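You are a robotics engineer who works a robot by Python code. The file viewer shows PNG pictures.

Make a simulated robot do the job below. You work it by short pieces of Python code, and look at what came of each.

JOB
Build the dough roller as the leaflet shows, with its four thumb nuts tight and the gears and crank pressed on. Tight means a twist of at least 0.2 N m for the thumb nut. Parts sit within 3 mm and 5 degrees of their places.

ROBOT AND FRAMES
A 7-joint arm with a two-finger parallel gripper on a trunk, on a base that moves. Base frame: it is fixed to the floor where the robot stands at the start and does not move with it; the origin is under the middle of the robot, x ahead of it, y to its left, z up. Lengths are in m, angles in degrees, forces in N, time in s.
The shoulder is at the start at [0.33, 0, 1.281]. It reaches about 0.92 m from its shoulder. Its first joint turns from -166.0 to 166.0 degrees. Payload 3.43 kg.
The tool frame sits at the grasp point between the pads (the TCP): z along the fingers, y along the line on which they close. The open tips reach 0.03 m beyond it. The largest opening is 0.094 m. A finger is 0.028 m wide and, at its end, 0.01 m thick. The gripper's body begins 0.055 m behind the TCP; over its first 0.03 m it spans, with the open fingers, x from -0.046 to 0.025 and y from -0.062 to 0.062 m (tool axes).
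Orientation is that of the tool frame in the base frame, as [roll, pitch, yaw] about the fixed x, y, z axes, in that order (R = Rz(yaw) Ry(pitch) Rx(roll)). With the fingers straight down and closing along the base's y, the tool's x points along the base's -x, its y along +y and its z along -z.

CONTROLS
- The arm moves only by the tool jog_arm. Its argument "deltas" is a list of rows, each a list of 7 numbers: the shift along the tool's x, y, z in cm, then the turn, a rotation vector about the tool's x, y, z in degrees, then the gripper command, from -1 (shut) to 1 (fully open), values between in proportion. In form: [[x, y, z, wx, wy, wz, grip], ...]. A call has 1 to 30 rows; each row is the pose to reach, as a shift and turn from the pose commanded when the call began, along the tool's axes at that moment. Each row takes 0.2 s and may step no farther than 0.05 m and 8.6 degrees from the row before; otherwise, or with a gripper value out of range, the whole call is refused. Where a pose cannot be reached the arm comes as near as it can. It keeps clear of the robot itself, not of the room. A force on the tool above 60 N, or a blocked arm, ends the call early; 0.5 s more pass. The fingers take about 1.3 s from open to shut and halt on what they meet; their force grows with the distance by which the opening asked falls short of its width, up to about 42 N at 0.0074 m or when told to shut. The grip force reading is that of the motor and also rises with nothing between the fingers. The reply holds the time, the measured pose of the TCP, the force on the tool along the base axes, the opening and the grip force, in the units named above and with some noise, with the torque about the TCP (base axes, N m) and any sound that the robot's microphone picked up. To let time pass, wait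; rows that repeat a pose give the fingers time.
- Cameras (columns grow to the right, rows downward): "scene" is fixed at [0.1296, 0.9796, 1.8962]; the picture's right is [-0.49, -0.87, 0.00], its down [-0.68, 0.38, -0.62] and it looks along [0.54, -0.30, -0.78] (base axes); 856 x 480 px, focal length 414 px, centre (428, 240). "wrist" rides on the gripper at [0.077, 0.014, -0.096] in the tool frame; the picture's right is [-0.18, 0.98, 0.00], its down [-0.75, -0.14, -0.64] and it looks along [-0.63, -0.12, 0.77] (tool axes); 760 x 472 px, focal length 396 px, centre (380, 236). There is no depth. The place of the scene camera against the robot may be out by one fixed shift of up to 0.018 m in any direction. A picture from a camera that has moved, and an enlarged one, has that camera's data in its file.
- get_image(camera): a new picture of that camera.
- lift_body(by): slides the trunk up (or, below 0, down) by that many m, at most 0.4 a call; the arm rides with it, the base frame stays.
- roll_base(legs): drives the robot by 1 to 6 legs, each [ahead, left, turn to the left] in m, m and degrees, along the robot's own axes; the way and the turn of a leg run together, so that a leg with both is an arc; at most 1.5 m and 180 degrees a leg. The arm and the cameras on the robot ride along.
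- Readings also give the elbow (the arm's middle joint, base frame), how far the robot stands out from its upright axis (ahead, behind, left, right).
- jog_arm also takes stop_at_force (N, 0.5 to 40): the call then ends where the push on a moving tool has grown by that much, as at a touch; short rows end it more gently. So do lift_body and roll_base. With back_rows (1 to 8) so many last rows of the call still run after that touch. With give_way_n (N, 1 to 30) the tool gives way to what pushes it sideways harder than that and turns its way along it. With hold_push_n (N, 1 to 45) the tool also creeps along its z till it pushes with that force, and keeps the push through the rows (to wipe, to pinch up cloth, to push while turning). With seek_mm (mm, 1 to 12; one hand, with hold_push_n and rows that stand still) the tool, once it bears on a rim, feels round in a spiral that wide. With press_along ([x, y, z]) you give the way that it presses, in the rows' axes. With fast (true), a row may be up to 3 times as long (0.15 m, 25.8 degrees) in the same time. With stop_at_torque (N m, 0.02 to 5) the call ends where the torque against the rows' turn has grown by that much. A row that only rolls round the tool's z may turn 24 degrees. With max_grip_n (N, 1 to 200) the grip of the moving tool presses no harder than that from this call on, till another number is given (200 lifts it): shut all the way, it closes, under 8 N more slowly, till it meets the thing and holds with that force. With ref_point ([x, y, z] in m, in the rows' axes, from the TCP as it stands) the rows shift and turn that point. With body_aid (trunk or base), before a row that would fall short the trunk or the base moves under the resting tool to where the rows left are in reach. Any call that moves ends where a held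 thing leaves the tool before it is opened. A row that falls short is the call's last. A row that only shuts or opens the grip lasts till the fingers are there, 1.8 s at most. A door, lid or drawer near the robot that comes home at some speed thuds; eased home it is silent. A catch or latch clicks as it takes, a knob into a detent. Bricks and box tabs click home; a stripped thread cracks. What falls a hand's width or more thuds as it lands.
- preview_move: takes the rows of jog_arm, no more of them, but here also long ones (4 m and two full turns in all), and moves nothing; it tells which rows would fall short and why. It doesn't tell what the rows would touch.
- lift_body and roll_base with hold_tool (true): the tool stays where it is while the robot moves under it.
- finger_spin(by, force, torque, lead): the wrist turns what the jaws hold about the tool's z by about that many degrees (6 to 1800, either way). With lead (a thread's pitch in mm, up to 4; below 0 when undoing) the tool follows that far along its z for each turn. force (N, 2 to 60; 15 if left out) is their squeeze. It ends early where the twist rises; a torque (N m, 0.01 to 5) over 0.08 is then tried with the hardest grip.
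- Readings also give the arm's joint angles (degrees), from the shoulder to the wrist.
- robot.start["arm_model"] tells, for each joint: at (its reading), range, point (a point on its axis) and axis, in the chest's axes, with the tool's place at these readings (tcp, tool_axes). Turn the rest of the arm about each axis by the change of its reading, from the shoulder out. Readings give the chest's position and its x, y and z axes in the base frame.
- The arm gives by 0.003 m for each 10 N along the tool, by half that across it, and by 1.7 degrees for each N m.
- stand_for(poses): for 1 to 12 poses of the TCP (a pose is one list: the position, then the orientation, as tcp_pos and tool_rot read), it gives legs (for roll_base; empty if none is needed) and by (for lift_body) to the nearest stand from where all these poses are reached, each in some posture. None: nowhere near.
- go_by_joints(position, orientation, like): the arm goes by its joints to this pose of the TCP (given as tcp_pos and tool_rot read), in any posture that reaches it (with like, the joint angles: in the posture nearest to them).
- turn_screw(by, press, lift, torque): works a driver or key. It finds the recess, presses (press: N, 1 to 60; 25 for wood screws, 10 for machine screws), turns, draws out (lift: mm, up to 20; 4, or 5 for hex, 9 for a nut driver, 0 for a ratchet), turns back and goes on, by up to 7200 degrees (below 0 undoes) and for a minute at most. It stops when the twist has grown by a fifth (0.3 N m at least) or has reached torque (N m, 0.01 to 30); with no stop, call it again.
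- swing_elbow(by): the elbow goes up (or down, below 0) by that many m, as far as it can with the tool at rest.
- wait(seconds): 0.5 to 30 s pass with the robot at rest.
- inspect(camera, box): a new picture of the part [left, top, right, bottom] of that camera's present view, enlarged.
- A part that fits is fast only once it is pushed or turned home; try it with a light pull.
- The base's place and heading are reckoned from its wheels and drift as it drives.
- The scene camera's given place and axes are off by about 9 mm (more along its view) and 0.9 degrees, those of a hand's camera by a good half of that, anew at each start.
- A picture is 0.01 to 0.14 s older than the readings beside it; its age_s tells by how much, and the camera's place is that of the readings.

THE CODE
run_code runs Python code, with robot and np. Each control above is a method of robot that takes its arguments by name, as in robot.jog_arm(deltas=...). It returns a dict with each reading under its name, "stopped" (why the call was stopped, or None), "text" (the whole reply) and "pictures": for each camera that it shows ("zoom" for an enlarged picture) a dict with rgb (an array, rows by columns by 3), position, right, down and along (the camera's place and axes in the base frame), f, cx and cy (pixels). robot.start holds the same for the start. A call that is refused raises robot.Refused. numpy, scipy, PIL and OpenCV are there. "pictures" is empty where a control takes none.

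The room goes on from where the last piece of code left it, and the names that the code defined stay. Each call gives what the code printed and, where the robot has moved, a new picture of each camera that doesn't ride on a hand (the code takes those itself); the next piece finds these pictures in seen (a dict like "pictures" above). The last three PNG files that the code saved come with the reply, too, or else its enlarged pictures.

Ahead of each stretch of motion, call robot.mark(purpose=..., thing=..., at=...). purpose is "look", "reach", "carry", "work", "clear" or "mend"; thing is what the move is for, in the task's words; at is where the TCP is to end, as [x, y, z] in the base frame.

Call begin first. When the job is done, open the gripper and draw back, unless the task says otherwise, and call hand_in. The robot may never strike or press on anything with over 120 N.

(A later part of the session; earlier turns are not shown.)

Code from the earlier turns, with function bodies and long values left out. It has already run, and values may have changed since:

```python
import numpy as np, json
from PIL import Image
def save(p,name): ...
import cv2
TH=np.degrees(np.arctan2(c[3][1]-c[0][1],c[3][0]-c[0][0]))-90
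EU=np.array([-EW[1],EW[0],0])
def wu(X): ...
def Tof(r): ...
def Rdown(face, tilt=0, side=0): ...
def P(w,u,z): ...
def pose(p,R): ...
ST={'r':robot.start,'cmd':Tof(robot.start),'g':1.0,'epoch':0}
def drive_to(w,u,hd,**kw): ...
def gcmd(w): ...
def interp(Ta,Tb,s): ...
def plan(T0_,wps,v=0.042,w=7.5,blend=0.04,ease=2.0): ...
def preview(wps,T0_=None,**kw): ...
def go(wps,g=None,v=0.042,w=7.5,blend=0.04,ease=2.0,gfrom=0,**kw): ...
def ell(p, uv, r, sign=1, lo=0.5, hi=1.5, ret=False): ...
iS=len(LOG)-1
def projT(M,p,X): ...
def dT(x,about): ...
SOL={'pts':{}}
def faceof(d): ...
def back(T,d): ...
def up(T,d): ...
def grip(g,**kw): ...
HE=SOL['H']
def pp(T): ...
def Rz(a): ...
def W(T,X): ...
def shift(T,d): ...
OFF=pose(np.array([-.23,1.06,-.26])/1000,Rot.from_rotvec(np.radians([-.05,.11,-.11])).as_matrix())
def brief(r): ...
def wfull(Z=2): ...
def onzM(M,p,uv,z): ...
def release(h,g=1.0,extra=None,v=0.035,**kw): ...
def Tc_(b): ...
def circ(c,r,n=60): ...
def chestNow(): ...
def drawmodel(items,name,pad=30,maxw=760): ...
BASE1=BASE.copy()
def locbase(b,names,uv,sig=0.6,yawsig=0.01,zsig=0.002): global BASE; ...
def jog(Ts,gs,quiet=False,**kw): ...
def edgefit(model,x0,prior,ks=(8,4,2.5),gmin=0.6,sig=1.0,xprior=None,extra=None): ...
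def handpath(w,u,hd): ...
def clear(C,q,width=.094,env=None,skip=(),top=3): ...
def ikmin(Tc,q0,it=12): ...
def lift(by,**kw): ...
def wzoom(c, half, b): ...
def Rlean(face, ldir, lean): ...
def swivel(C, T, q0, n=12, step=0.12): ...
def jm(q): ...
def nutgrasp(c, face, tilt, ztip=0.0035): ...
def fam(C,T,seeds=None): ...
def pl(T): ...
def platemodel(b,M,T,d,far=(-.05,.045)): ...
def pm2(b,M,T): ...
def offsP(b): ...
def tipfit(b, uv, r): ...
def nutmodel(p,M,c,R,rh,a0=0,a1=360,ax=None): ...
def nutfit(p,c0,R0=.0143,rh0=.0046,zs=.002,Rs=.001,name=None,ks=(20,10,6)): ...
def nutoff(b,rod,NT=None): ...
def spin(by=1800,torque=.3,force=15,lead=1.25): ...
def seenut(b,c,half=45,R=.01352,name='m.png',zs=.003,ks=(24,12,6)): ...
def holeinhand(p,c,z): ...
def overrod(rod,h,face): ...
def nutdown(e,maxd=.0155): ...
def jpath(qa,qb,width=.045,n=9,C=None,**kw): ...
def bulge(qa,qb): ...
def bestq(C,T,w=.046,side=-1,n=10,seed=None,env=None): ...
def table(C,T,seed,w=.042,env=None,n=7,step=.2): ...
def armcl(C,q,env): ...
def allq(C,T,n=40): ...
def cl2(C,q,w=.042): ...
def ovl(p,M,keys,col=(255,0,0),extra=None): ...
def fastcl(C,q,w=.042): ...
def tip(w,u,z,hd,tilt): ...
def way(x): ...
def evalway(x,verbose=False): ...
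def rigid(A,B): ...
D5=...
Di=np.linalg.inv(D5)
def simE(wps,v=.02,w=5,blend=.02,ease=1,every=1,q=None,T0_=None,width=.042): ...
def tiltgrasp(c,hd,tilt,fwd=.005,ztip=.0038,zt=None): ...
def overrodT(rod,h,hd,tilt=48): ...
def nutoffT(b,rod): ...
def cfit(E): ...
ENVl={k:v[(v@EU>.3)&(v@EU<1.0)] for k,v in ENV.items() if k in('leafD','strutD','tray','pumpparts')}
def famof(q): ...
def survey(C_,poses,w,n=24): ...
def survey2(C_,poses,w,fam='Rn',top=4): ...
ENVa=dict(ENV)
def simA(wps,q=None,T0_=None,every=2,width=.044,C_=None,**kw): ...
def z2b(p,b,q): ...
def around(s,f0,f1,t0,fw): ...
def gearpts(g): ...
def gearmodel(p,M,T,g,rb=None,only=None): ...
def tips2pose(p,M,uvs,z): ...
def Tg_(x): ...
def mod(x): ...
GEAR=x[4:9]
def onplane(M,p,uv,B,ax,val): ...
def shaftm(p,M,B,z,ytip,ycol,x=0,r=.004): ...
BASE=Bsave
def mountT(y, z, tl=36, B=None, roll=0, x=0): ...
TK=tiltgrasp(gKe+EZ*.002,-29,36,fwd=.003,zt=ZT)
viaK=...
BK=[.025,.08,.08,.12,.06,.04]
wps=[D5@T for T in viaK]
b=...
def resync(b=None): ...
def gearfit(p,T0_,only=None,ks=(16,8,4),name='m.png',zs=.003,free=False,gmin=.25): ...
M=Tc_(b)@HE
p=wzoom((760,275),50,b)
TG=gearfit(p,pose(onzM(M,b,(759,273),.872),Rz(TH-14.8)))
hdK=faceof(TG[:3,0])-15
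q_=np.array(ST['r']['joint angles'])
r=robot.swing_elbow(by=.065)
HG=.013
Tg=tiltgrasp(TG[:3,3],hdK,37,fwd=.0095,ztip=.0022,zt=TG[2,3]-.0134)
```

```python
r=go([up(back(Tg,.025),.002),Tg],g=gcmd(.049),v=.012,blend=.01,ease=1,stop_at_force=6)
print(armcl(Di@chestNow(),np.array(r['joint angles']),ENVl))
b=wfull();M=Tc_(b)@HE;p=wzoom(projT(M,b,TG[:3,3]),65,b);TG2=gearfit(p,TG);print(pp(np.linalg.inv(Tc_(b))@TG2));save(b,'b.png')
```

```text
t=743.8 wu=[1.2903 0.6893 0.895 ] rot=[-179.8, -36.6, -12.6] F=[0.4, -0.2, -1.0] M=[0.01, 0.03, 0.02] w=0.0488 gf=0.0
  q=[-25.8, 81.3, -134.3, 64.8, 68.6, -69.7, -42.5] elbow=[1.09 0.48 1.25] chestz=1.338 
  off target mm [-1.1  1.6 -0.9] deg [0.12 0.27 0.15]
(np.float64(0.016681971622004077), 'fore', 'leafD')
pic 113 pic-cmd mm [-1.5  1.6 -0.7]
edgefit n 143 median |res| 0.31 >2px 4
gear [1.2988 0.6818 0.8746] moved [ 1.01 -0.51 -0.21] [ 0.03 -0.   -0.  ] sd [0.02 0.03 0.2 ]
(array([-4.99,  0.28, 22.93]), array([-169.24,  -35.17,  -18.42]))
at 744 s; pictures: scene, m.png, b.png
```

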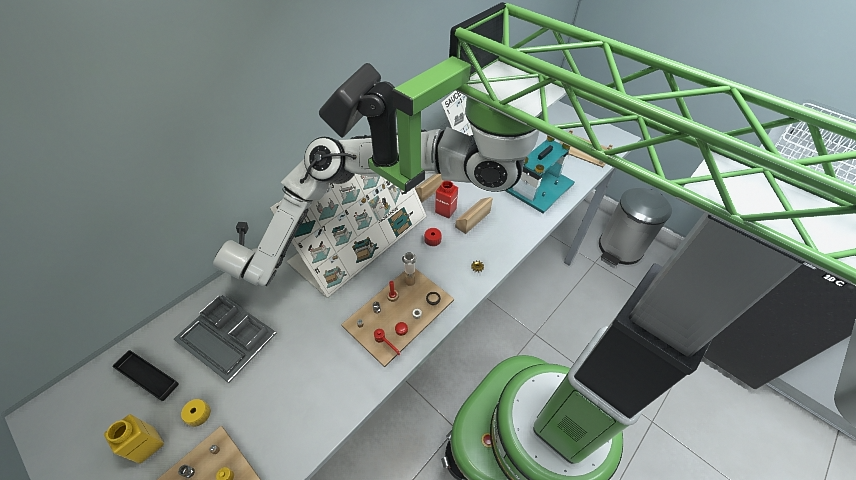

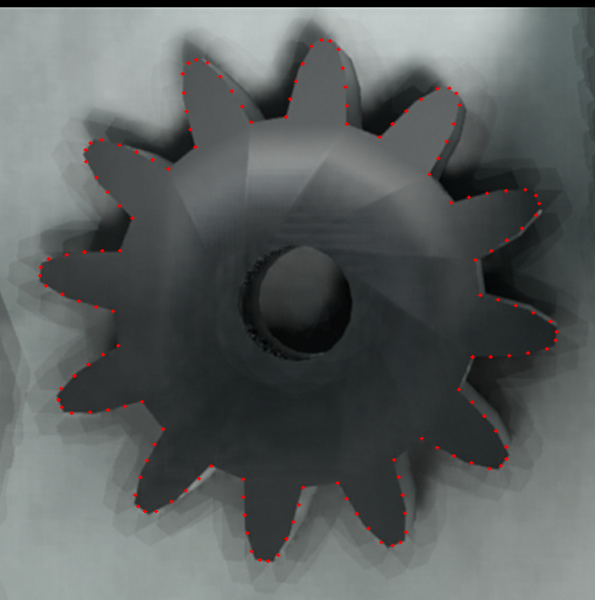

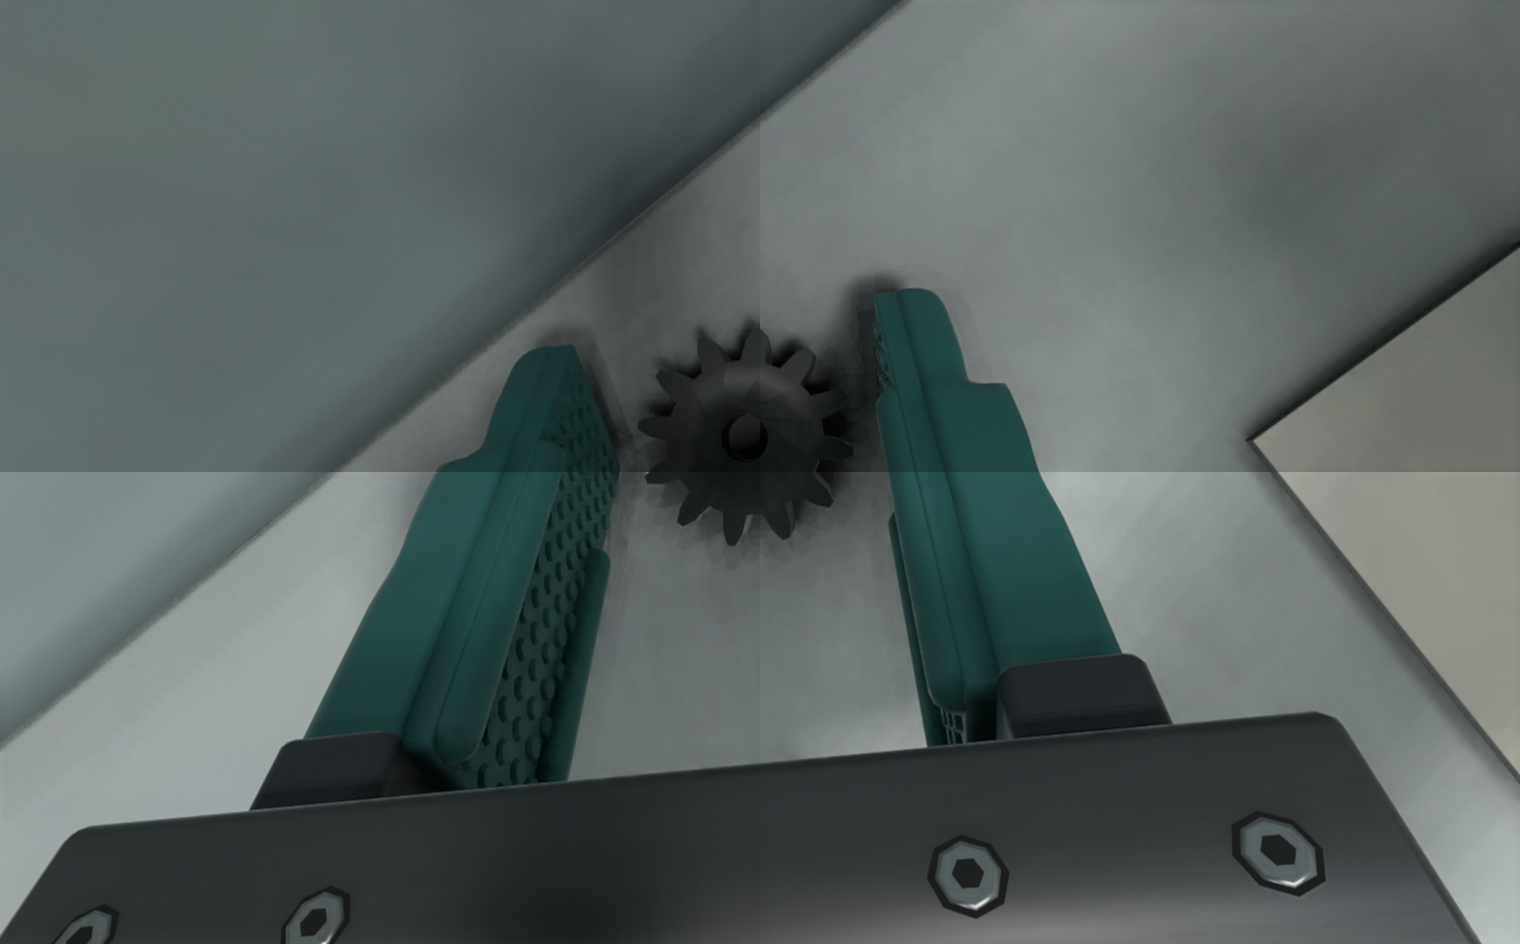

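```python
r=grip(-1)
b=wfull();M=Tc_(b)@HE;p=wzoom(projT(M,b,TG2[:3,3]),65,b);TG3=gearfit(p,TG2,only=[0,1,2,4,5,6,7,10,11]);Tin=np.linalg.inv(Tc_(b))@TG3@pose([0,0,0],Rz(-15));print(pp(Tin))
c0=Di@ST['cmd']
outK=[up(back(c0,.04),.015),pose(P(1.17,.76,1.03),Rlean(135,135,26)),pose(P(1.04,.70,1.12),Rlean(125,135,8))]
simA(outK,blend=[.02,.05],every=4,width=.037)
robot.mark(purpose='carry',thing='black gear',at=[float(v) for v in (mountT(-.104,.09,B=BASE)@np.linalg.inv(Tin))[:3,3]])
if r['gripper_width']>.03:
    r=go([D5@T for T in outK],blend=[.02,.05],v=.035)
    b=wfull();p=wzoom((745,437),65,b);TG4=gearfit(p,Tc_(b)@Tin@pose([0,0,0],Rz(15)),only=[0,1,2,4,5,6,7,10,11],free=True)
    handpath(.235,-.135,-33)
```

```text
t=745.0 wu=[1.2903 0.6891 0.8949] rot=[-179.9, -36.8, -12.6] F=[0.1, -0.4, 1.3] M=[0.01, 0.0, 0.02] w=0.0359 gf=41.7
  q=[-25.9, 81.3, -134.4, 64.8, 68.4, -69.9, -42.4] elbow=[1.09 0.48 1.26] chestz=1.338 ['mean force: [-0.24, 0.06, 0.18]']
  off target mm [-1.1  1.4 -1. ] deg [-0.01  0.09  0.09]
pic 114 pic-cmd mm [-0.5  0.5  0.1]
edgefit n 108 median |res| 0.28 >2px 3
gear [1.2982 0.6821 0.875 ] moved [-0.6   0.14  0.37] [-0.06 -0.   -0.  ] sd [0.03 0.04 0.22]
(array([-5.42,  0.26, 22.23]), array([179.94, -36.97,   0.1 ]))
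[1.288 0.696 0.905] [ -26.   82. -134.   66.   69.  -71.  -42.]  [(0.01, 'finger', 'wall'), (0.021, 'fore', 'leafD')]
[1.195 0.746 1.008] [ -26.   93. -122.   80.   82.  -84.  -30.]  [(0.063, 'cam', 'leafD'), (0.082, 'body', 'leafD')]
[1.071 0.714 1.099] [ -14.  102. -107.  111.   93.  -82.   -4.]  [(0.11, 'finger', 'leafD'), (0.11, 'cam', 'leafD')]
[1.04 0.7  1.12] [ -10.  103. -103.  119.   95.  -81.    2.]  [(0.116, 'finger', 'pumpparts'), (0.124, 'finger', 'leafD')]
worst 0.01
t=748.0 wu=[1.0383 0.6952 1.12  ] rot=[-178.7, -7.5, -38.3] F=[0.6, 0.6, 0.5] M=[-0.02, -0.02, 0.03] w=0.0359 gf=42.2
  q=[-8.6, 95.9, -95.8, 118.9, 91.2, -89.6, 2.4] elbow=[1.13 0.39 1.37] chestz=1.3327 
  off target mm [-1.4 -1.1  0.2] deg [ 0.04  0.31 -0.09]
pic 115 pic-cmd mm [ 0.6  0.1 -0.1]
edgefit n 108 median |res| 0.32 >2px 4
gear [1.0374 0.6983 1.0969] moved [-0.12  0.06 -0.48] [-0.   0.  -0.2] sd [0.03 0.04 0.24]
[1.04 0.7  1.12] elbow [1.13 0.39 1.37] base [0.44 0.3 ]
[1.06 0.53 1.12] elbow [1.11 0.22 1.37] base [0.42 0.21]
[1.06 0.36 1.12] elbow [1.08 0.04 1.37] base [0.39 0.11]
[1.04 0.2  1.12] elbow [ 1.02 -0.12  1.37] base [0.35 0.03]
[1.   0.03 1.12] elbow [ 0.95 -0.28  1.37] base [ 0.3  -0.06]
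[ 0.95 -0.12  1.12] elbow [ 0.86 -0.43  1.37] base [ 0.24 -0.13]
at 748 s; pictures: scene, m.png
```

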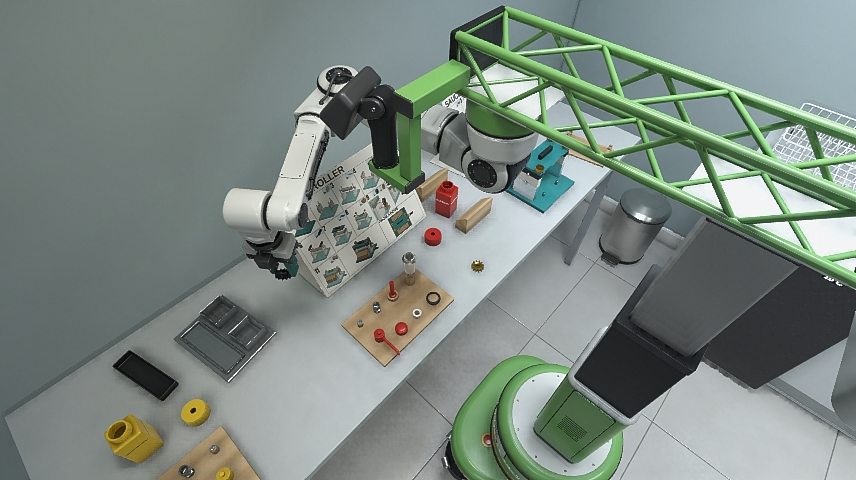

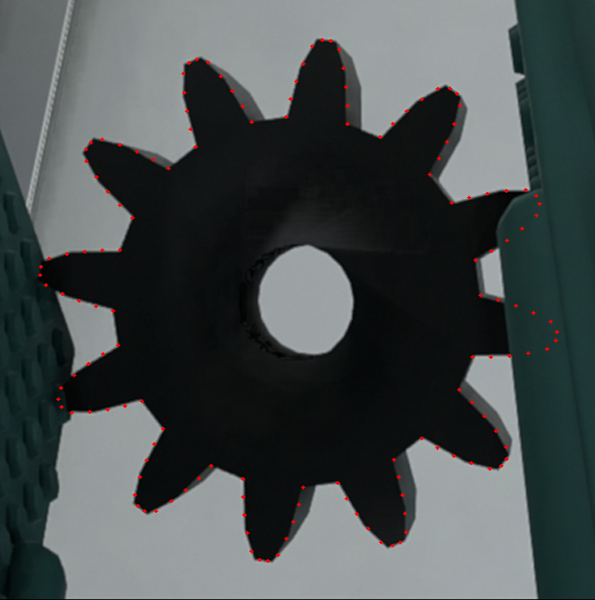

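```python
Tin=np.linalg.inv(Tc_(b))@TG4@pose([0,0,0],Rz(-15));print(pp(Tin));BASE5=BASE.copy()
r=drive_to(.235,-.135,-33)
ST['cmd']=Tof(ST['r'])@OFF
b=wfull();resync(b);save(b,'b.png');print(wu(chestNow()[:3,3]))
```

```text
(array([-5.81,  0.23, 22.53]), array([179.99, -36.78,   0.11]))
t=751.1 wu=[ 0.947  -0.1295  1.1195] rot=[-178.7, -7.4, -70.5] F=[-0.5, 0.0, 0.1] M=[0.04, -0.04, 0.04] w=0.0359 gf=41.8
  q=[-8.6, 95.8, -95.9, 118.9, 91.2, -89.6, 2.4] elbow=[ 0.86 -0.44  1.36] chestz=1.3321 
stand [ 0.2363 -0.1423  0.    ] -32.83071533269958 [0.765, 0.45, 0.467, 0.342]
pic 116 pic-cmd mm [ 1.8 -0.7  0.8]
[ 0.5108 -0.3189  1.3321]
at 751 s; pictures: scene, b.png
```

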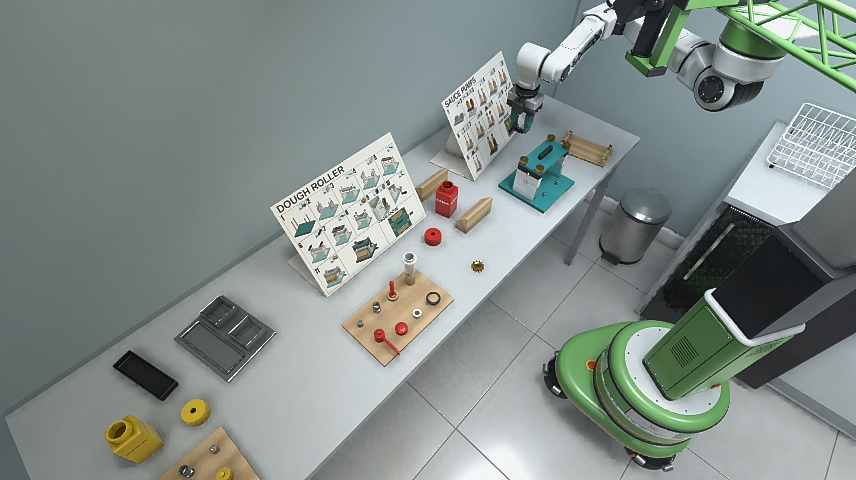

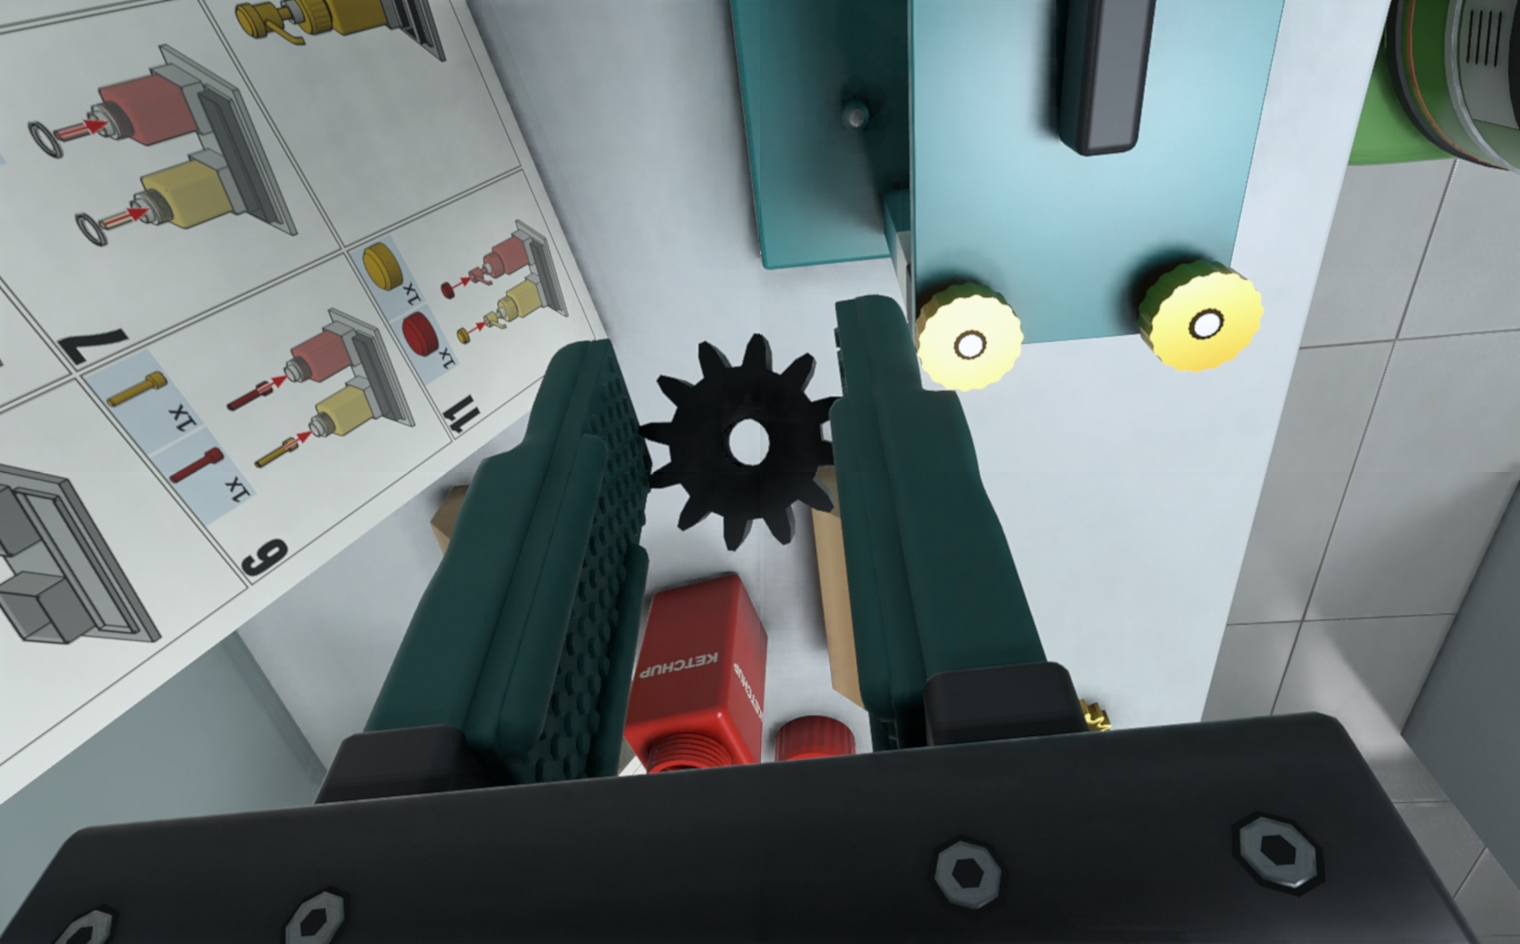

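```python
uv=[tipfit(b,(970,344),11),tipfit(b,(1207,324),12),ell(b,(856,120),9,-1,lo=.6,hi=1.4)];print(uv)
locbase(b,['rodBL_t','rodFL_t','pinBL'],uv,sig=[.6,.6,1],yawsig=.02)
D5=BASE@np.linalg.inv(BASE1);Di=np.linalg.inv(D5)
ENVa['rack']=np.array([P(w_,u_,z_) for w_ in np.linspace(.75,.95,14) for u_ in np.linspace(-.55,-.41,10) for z_ in([.872] if .78<w_<.92 else [.872,.895])])
ENVa['asm']=W(BASE1,np.array([[x,y,z] for x in np.linspace(-.042,.042,6) for y in np.linspace(-.089,.089,11) for z in(.03,.06,.09,.121)]+[[0,y,.141] for y in np.linspace(-.035,.035,8)]+[[sx*.03+.013*np.cos(a),sy*.08+.013*np.sin(a),.138] for sx in(1,-1) for sy in(1,-1) for a in np.arange(0,6.2,.8)]))
ZU,ZL=.090,.058
Tpre=mountT(-.105-HG-.03,ZU,B=BASE)@np.linalg.inv(Tin)
wps=[pose(P(.90,-.33,1.09),Rdown(90,22)),shift(up(Tpre,.02),-EU*.012),Tpre]
simA([Di@T for T in wps],blend=[.06,.015],every=3,width=.036);pr=preview(wps,blend=[.06,.015])
if 'every row' in pr['text']:
    r=go(wps,blend=[.06,.015]);b=wfull();save(b,'b.png')
```

```text
[array([970.1189, 345.2762]), array([1206.6768,  324.4579]), array([858.5828, 116.2476])]
res [ 0.6 -1.   0.2  0.7 -1.8  0.9  0.2 -0.5 -0.6 -0.4  0.5 -0.5] base moved mm [ 0.02 -5.19 -1.15] yaw -0.5 -> [ 0.8629 -0.1824  0.8782] -1.45
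[ 0.956 -0.135  1.119] [ -6.  95. -96. 120.  91. -89.   2.]  [(0.073, 'finger', 'asm'), (0.093, 'finger', 'asm')]
[ 0.934 -0.239  1.104] [ 19.  89. -94. 133.  87. -78.  -9.]  [(0.055, 'finger', 'asm'), (0.067, 'finger', 'asm')]
[ 0.907 -0.329  1.07 ] [ 43.  79. -96. 134.  92. -69. -33.]  [(0.047, 'finger', 'asm'), (0.048, 'finger', 'asm')]
[ 0.879 -0.357  1.009] [  57.   66. -102.  126.  104.  -65.  -59.]  [(0.055, 'finger', 'asm'), (0.055, 'finger', 'asm')]
[ 0.874 -0.349  0.978] [  59.   62. -106.  123.  104.  -64.  -64.]  [(0.048, 'finger', 'asm'), (0.048, 'finger', 'asm')]
worst 0.044
12 every row is in reach
t=754.6 wu=[ 0.8597 -0.3506  0.9786] rot=[-179.9, 53.3, -73.8] F=[0.4, 0.5, -1.4] M=[-0.01, 0.02, 0.02] w=0.0359 gf=41.9
  q=[59.0, 61.2, -105.6, 123.3, 103.8, -64.6, -63.6] elbow=[ 0.54 -0.64  1.14] chestz=1.3326 
  off target mm [-0.2  1.3  1.9] deg [-0.02 -0.04 -0.01]
pic 117 pic-cmd mm [0.2 1.2 1.6]
at 755 s; pictures: scene, b.png
```

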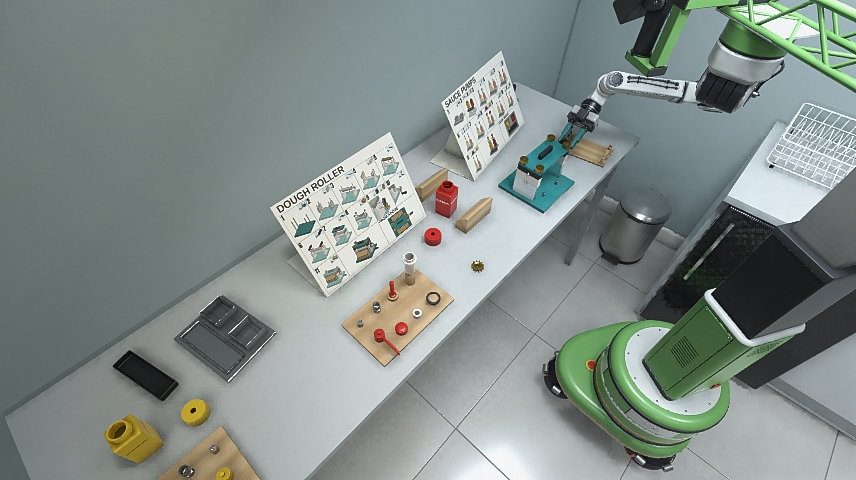

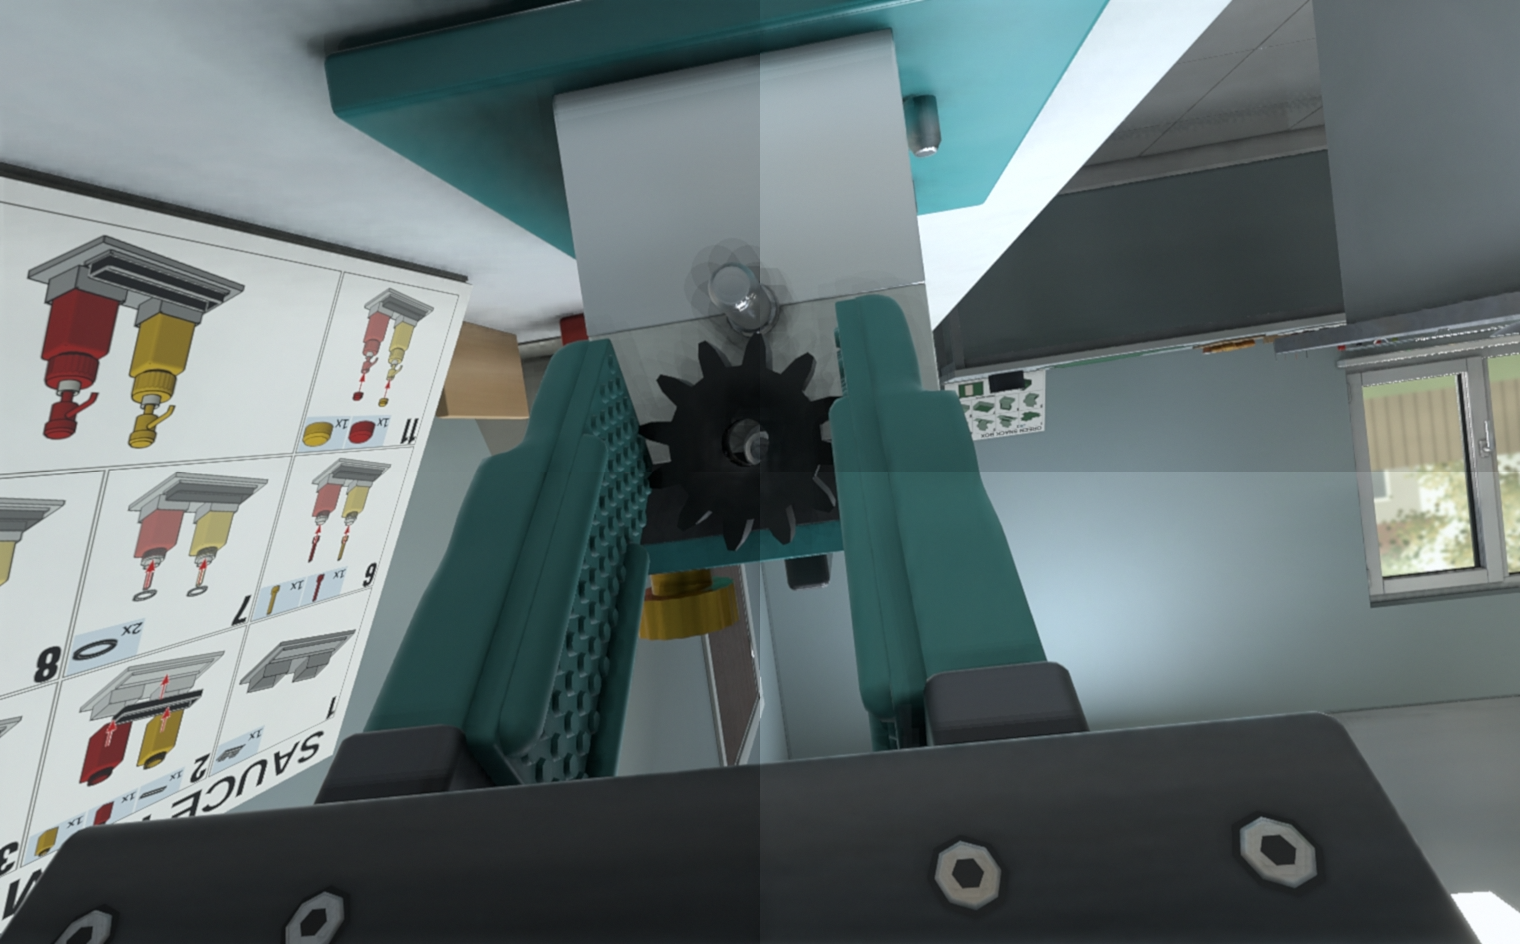

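```python
b117=b;Ms=SOL['Ms'][iS];sp=seen['scene']
for q,z in[((690,249),0),((640,139),.86),((522,85),.86),((778,121),.87),((724,203),.87)]: print(q,wu(onzM(Ms,sp,q,z)).round(3))
pU=wzoom((748,440),22,b);pL=wzoom((740,298),26,b);M=Tc_(b)@HE
def enh(p,g=1.0):
    im=p['rgb'].astype(float);lo,hi=np.percentile(im,[.5,99.5]);return (np.clip((im-lo)/(hi-lo),0,1)**g*255).astype(np.uint8)
def ycirc(x,y,z,r,n=40): a=np.linspace(0,2*np.pi,n);return np.c_[x+r*np.cos(a),y+0*a,z+r*np.sin(a)]
def dots(p,M,curves,g=.7):
    im=enh(p,g).copy()
    for X,col in curves:
        for q in projT(M,p,X): cv2.circle(im,tuple(np.round(q*8).astype(int)),10,col,-1,cv2.LINE_AA,3)
    return im
Tg_=Tc_(b)@Tin
Image.fromarray(np.hstack([dots(pU,M,[(W(BASE,ycirc(0,-.105,ZU,.003)),(0,255,0)),(W(Tg_,circ([0,0,0],.0041,40)),(255,0,0)),(W(Tg_,circ([0,0,-HG],.0041,40)),(255,0,255))]),dots(pL,M,[(W(BASE,ycirc(0,-.124,ZL,.003)),(0,255,0)),(W(BASE,ycirc(0,-.091,ZL,.005)),(0,255,255))])])).save('z.png')
```

```text
(690, 249) [ 0.296 -1.245  0.   ]
(640, 139) [ 0.718 -0.696  0.86 ]
(522, 85) [ 1.289 -0.706  0.86 ]
(778, 121) [ 0.346 -1.193  0.87 ]
(724, 203) [ 0.351 -0.538  0.87 ]
at 755 s; pictures: z.png
```

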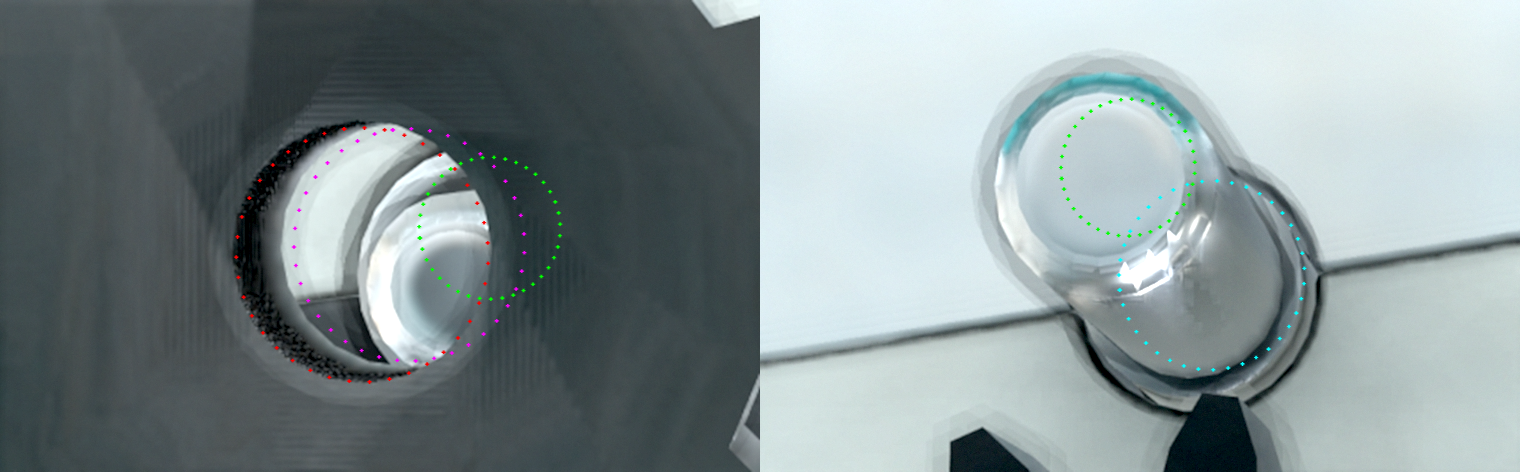

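```python
import inspect as _i
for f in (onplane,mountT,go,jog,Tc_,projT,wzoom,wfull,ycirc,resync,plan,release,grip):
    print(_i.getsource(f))
print(HG,ZU,ZL)
print(type(M), np.round(M,4) if not isinstance(M,dict) else M.keys())
```

```text
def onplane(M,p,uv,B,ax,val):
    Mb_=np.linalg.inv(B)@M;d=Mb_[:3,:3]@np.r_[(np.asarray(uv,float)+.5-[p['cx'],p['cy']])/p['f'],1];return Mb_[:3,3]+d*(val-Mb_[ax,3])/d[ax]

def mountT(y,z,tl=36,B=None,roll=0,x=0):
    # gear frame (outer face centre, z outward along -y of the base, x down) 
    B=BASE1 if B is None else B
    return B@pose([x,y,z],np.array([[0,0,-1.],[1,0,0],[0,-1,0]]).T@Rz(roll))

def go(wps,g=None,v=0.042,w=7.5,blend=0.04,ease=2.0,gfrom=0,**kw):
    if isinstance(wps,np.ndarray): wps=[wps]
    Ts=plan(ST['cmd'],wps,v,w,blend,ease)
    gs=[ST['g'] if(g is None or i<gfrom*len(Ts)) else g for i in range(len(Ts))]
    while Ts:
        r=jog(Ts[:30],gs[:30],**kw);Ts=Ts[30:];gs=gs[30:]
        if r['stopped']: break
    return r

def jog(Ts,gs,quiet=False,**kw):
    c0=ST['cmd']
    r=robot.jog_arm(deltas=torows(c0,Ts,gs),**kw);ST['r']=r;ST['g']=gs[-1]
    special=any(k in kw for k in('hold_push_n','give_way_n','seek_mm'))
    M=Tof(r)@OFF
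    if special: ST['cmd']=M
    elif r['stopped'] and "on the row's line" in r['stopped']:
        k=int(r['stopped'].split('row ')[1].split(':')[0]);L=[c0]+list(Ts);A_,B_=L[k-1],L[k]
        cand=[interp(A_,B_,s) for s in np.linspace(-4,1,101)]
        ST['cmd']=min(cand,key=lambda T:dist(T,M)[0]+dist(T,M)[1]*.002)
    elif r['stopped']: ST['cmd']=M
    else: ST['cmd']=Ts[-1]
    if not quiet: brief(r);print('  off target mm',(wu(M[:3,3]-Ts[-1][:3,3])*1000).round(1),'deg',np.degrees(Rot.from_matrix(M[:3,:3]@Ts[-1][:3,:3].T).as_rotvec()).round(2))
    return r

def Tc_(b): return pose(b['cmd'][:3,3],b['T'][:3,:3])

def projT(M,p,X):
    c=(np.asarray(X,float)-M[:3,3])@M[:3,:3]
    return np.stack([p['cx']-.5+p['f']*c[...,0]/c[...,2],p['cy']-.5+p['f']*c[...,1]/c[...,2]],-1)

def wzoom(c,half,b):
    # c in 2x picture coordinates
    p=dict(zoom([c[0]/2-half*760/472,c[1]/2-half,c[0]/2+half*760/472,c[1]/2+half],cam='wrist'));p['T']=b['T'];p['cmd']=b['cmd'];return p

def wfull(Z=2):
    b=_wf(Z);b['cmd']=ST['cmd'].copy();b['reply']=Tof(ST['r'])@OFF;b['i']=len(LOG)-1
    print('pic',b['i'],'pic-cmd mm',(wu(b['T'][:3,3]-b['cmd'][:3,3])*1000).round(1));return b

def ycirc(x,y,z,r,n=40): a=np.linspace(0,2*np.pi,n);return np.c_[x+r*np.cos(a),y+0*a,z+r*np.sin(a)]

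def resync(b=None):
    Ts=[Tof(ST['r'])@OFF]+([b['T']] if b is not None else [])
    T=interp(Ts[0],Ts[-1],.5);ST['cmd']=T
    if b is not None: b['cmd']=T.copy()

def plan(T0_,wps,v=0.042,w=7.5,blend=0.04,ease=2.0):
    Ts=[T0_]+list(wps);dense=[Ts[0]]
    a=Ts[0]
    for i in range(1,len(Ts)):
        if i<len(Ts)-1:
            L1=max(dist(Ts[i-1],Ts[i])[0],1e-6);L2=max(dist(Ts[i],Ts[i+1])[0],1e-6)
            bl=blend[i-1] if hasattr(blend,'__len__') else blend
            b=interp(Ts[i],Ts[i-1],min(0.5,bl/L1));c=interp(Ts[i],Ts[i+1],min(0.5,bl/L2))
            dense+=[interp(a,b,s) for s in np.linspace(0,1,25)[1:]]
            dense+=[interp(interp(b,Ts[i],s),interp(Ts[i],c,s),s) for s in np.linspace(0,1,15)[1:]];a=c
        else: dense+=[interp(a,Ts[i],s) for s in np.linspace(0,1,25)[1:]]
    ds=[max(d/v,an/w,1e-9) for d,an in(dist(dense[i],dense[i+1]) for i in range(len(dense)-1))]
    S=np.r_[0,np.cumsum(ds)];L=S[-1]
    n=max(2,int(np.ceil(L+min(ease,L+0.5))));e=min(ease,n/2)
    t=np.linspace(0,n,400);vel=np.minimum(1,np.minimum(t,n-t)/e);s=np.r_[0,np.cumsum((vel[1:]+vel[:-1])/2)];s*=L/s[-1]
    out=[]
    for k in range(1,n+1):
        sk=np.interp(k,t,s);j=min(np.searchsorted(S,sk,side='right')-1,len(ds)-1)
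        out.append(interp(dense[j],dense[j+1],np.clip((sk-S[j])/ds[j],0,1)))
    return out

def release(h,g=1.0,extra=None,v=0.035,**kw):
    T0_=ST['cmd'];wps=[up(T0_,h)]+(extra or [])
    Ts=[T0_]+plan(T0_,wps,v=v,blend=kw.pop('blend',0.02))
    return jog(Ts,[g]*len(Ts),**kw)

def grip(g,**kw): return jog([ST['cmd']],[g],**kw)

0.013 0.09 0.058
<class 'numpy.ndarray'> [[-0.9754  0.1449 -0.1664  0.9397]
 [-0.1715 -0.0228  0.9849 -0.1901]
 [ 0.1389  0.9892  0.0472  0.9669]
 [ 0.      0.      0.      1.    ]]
at 755 s; pictures: none, as the robot has not moved
```

```python
print(np.round(Tc_(b)@HE-M,5))
for p,uv,y in ((pU,(462,293),-.105),(pL,(343,174),-.124)):
    print(onplane(M,p,uv,BASE,1,y)*1000)
G=np.linalg.inv(BASE)@Tc_(b)@Tin
print(np.round(G,4))
print('cam in base',(np.linalg.inv(BASE)@M)[:3,3]*1000)
def show(name,img): 
    from PIL import Image
    Image.fromarray(img).save(name)
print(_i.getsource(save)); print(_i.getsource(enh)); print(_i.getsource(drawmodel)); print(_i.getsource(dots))
save(np.hstack([pU['rgb'],pL['rgb']]),'ul.png') if True else None
```

```text
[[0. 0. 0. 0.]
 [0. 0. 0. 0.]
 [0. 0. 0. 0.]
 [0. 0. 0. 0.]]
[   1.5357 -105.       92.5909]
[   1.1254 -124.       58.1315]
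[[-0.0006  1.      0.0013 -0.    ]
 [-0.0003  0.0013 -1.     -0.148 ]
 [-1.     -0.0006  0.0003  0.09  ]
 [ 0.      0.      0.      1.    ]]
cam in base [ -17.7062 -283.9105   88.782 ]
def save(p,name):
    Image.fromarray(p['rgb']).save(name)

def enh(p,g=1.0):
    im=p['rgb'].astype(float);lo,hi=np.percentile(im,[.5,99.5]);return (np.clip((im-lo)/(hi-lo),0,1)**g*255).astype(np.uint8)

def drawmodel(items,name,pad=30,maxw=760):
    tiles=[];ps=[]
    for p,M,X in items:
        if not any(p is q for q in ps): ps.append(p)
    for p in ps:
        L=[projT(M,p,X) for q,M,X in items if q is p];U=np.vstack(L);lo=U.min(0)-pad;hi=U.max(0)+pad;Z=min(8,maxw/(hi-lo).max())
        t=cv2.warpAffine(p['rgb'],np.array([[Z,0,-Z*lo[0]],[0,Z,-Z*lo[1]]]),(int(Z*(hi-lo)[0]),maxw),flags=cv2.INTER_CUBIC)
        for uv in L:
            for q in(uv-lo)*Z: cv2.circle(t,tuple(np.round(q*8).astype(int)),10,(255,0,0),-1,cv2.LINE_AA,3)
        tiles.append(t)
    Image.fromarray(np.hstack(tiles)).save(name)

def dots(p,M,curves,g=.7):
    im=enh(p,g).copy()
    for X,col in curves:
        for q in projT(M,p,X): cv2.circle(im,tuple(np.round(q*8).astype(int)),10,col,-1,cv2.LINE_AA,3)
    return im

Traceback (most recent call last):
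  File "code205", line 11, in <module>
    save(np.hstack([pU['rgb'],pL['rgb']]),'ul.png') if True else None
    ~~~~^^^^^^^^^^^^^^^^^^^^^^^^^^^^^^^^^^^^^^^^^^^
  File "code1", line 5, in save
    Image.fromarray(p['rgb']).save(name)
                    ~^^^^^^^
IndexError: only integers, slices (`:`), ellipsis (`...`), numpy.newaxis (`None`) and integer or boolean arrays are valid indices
at 755 s; pictures: none, as the robot has not moved
```

```python
Bt=lambda X:(X@BASE[:3,:3].T+BASE[:3,3])
Gw=Tc_(b)@Tin
Gt=lambda X,G_=None:(X@(Gw if G_ is None else G_)[:3,:3].T+(Gw if G_ is None else G_)[:3,3])
def zc(r,z,n=40): a=np.linspace(0,2*np.pi,n);return np.c_[r*np.cos(a),r*np.sin(a),z+0*a]
iU=dots(pU,M,[(Bt(ycirc(.00154,-.105,.0926,.0036)),(255,0,0)),(Bt(ycirc(.00154,-.104,.0926,.0046)),(0,255,0)),(Gt(zc(.0043,0)),(255,0,255)),(Gt(zc(.0043,-HG)),(255,255,0))])
iL=dots(pL,M,[(Bt(ycirc(.00113,-.124,.0581,.0036)),(255,0,0)),(Bt(ycirc(.00113,-.123,.0581,.0046)),(0,255,0))])
Image.fromarray(np.hstack([iU,iL])).save('ul.png')
Image.fromarray(b['rgb']).save('full.png')
```

```text
at 755 s; pictures: ul.png, full.png
```

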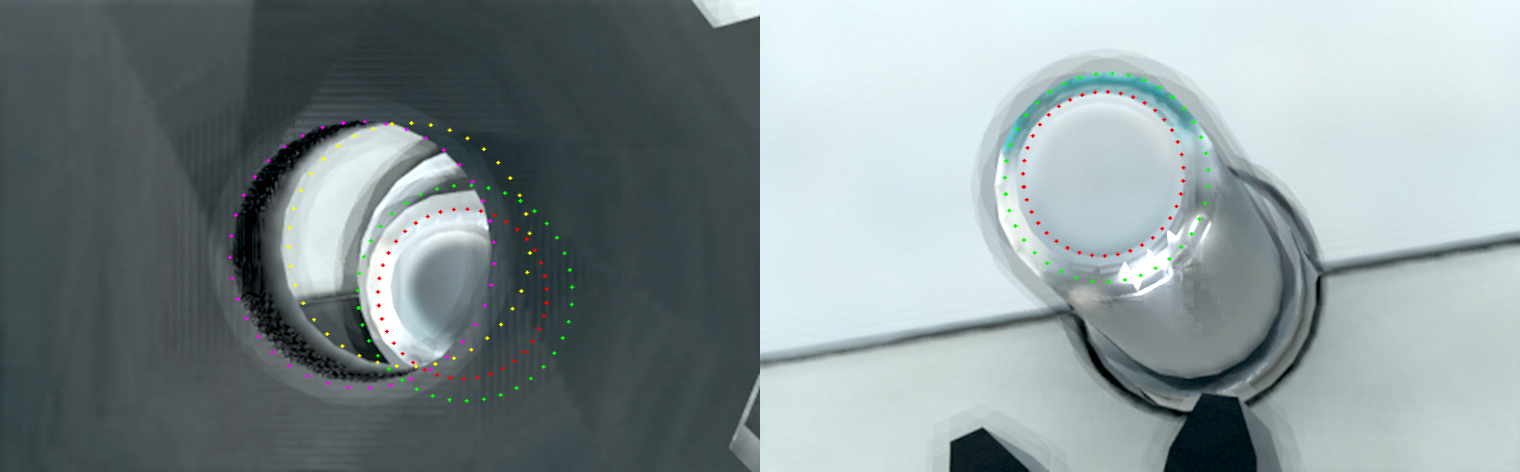

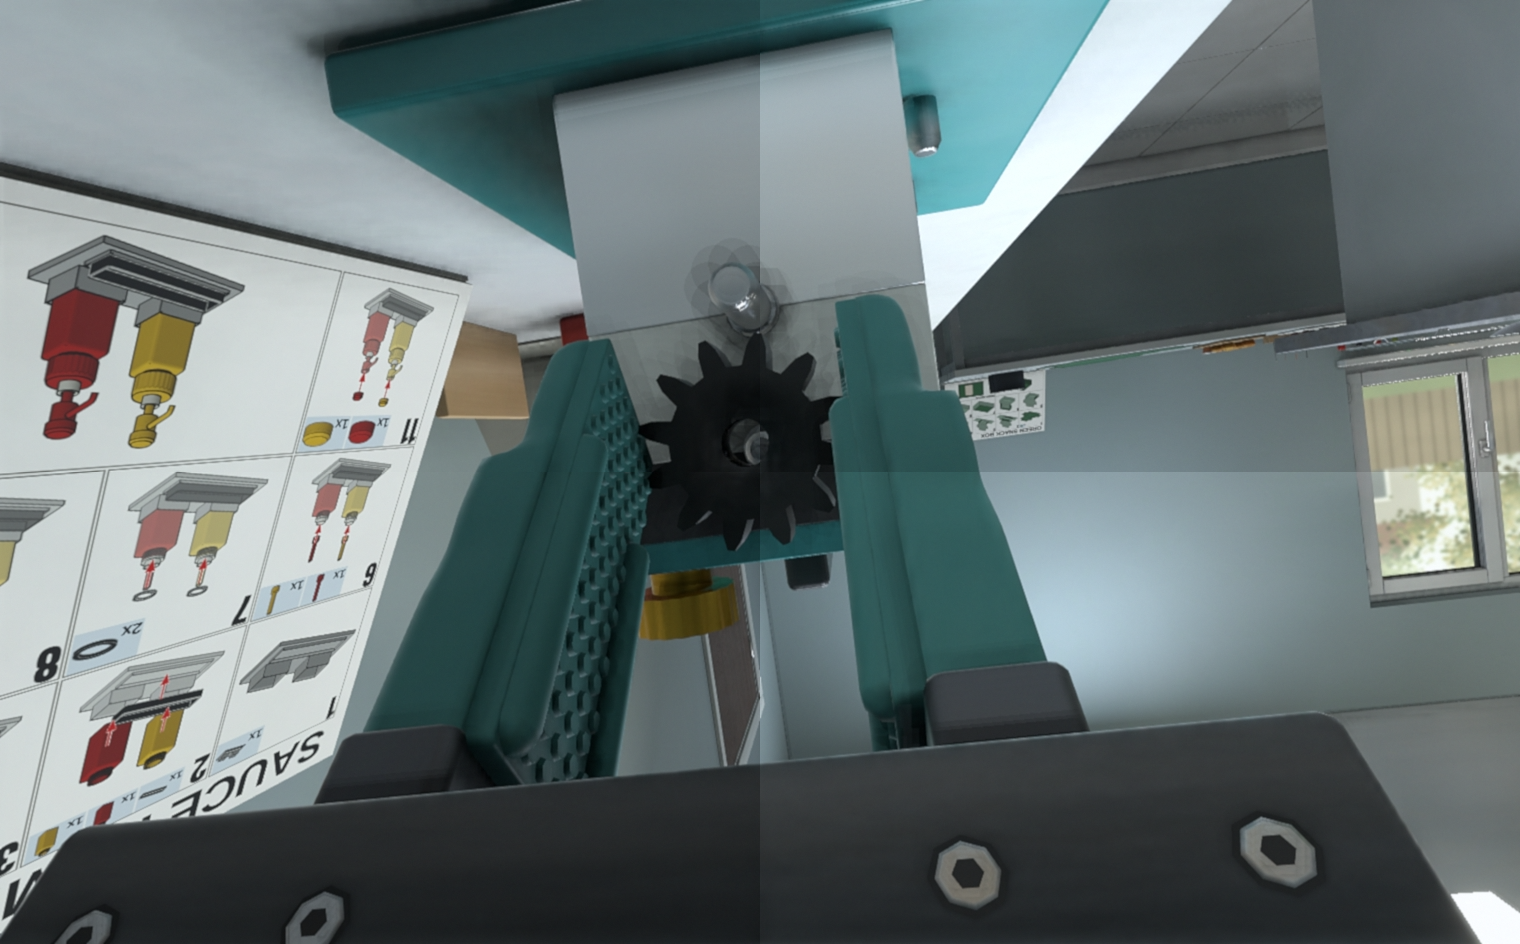

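```python
print(onplane(M,pU,(330,299),BASE,1,-.089)*1000)
for uv in((20,359),(300,313),(570,270),(740,241)): print(onplane(M,pL,uv,BASE,1,-.089)*1000)
im=cv2.resize(enh(pU,.8)[90:410,200:560],None,fx=3,fy=3,interpolation=cv2.INTER_CUBIC)
Image.fromarray(im).save('u.png')
```

```text
[  9.3906 -89.      92.3708]
[ 24.3414 -89.      58.5161]
[  8.6372 -89.      58.4348]
[ -6.2259 -89.      58.4293]
[-15.4653 -89.      58.3249]
at 755 s; pictures: u.png
```

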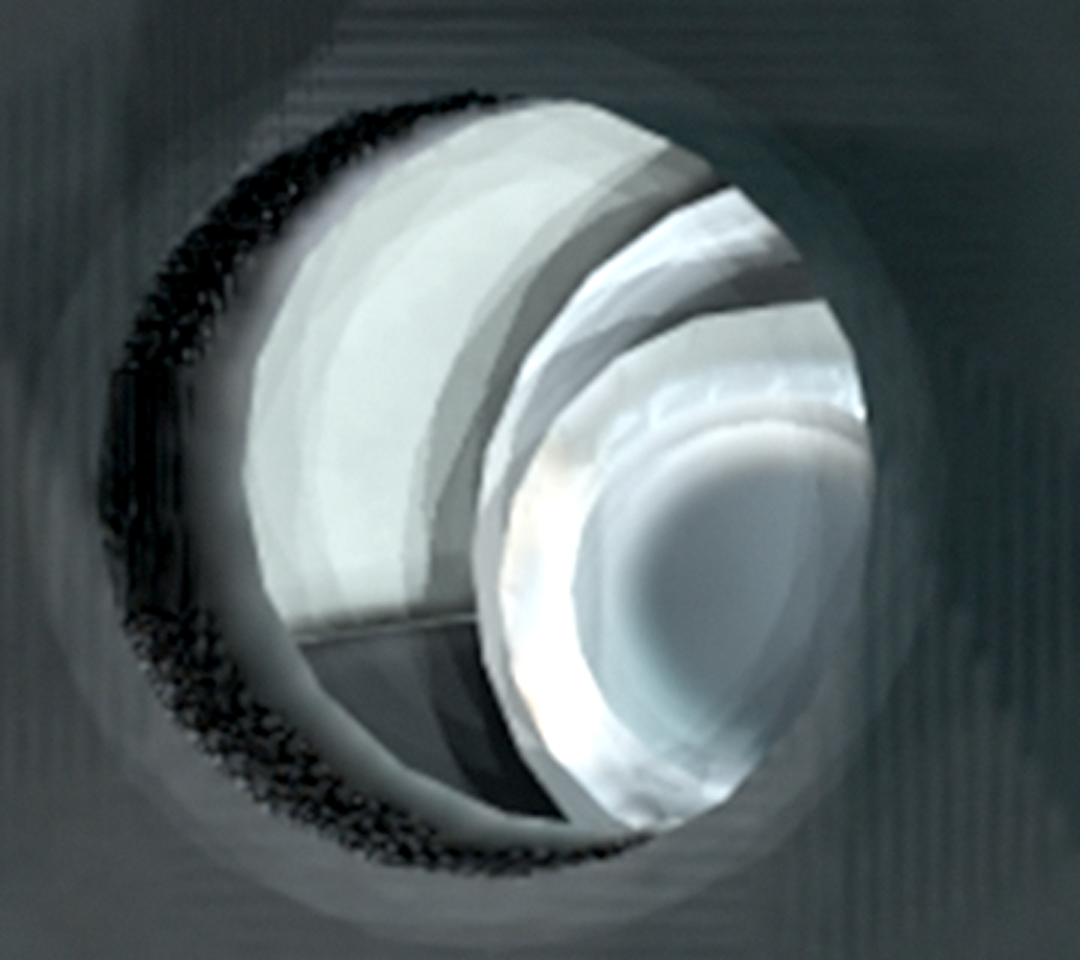

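```python
ZU=.0924;ZL=.0584;XS=.0013
Tn=mountT(-.105-HG-.003,ZU,B=BASE,x=XS)@np.linalg.inv(Tin)
robot.mark(purpose='carry',thing='black gear',at=list(map(float,Tn[:3,3])))
# keep the rotation as commanded, shift only
Tg=ST['cmd'].copy();Tg[:3,3]+=(Tn@Tin)[:3,3]-(Tc_(b)@Tin)[:3,3]
r=go([Tg],v=.012,stop_at_force=6)
b=wfull();M=Tc_(b)@HE;Gw=Tc_(b)@Tin
c=projT(M,b,Gt(np.array([[0,0,-HG/2]])))[0];print(c)
pU=wzoom(c,20,b)
iU=dots(pU,M,[(Bt(ycirc(XS,-.105,ZU,.0036)),(255,0,0)),(Bt(ycirc(XS,-.104,ZU,.0046)),(0,255,0)),(Gt(zc(.0043,0)),(255,0,255)),(Gt(zc(.0043,-HG)),(255,255,0))])
Image.fromarray(np.hstack([iU,enh(pU,.8)])).save('ul.png')
print((np.linalg.inv(BASE)@Gw).round(4))
```

```text
t=756.3 wu=[ 0.8616 -0.3238  0.9792] rot=[-179.9, 53.3, -73.8] F=[0.0, 0.8, 0.0] M=[0.01, -0.03, -0.01] w=0.0359 gf=41.8
  q=[57.2, 60.2, -106.6, 125.5, 100.4, -62.6, -59.5] elbow=[ 0.55 -0.64  1.14] chestz=1.3326 
  off target mm [-0.3  1.1  0.1] deg [-0.02 -0.04 -0.01]
pic 118 pic-cmd mm [-1.6 -0.7  1. ]
[748.7502 442.0746]
[[-0.0019  0.9999  0.0013  0.0013]
 [ 0.0002  0.0012 -1.     -0.121 ]
 [-1.     -0.0019 -0.0002  0.0924]
 [ 0.      0.      0.      1.    ]]
at 756 s; pictures: scene, ul.png
```

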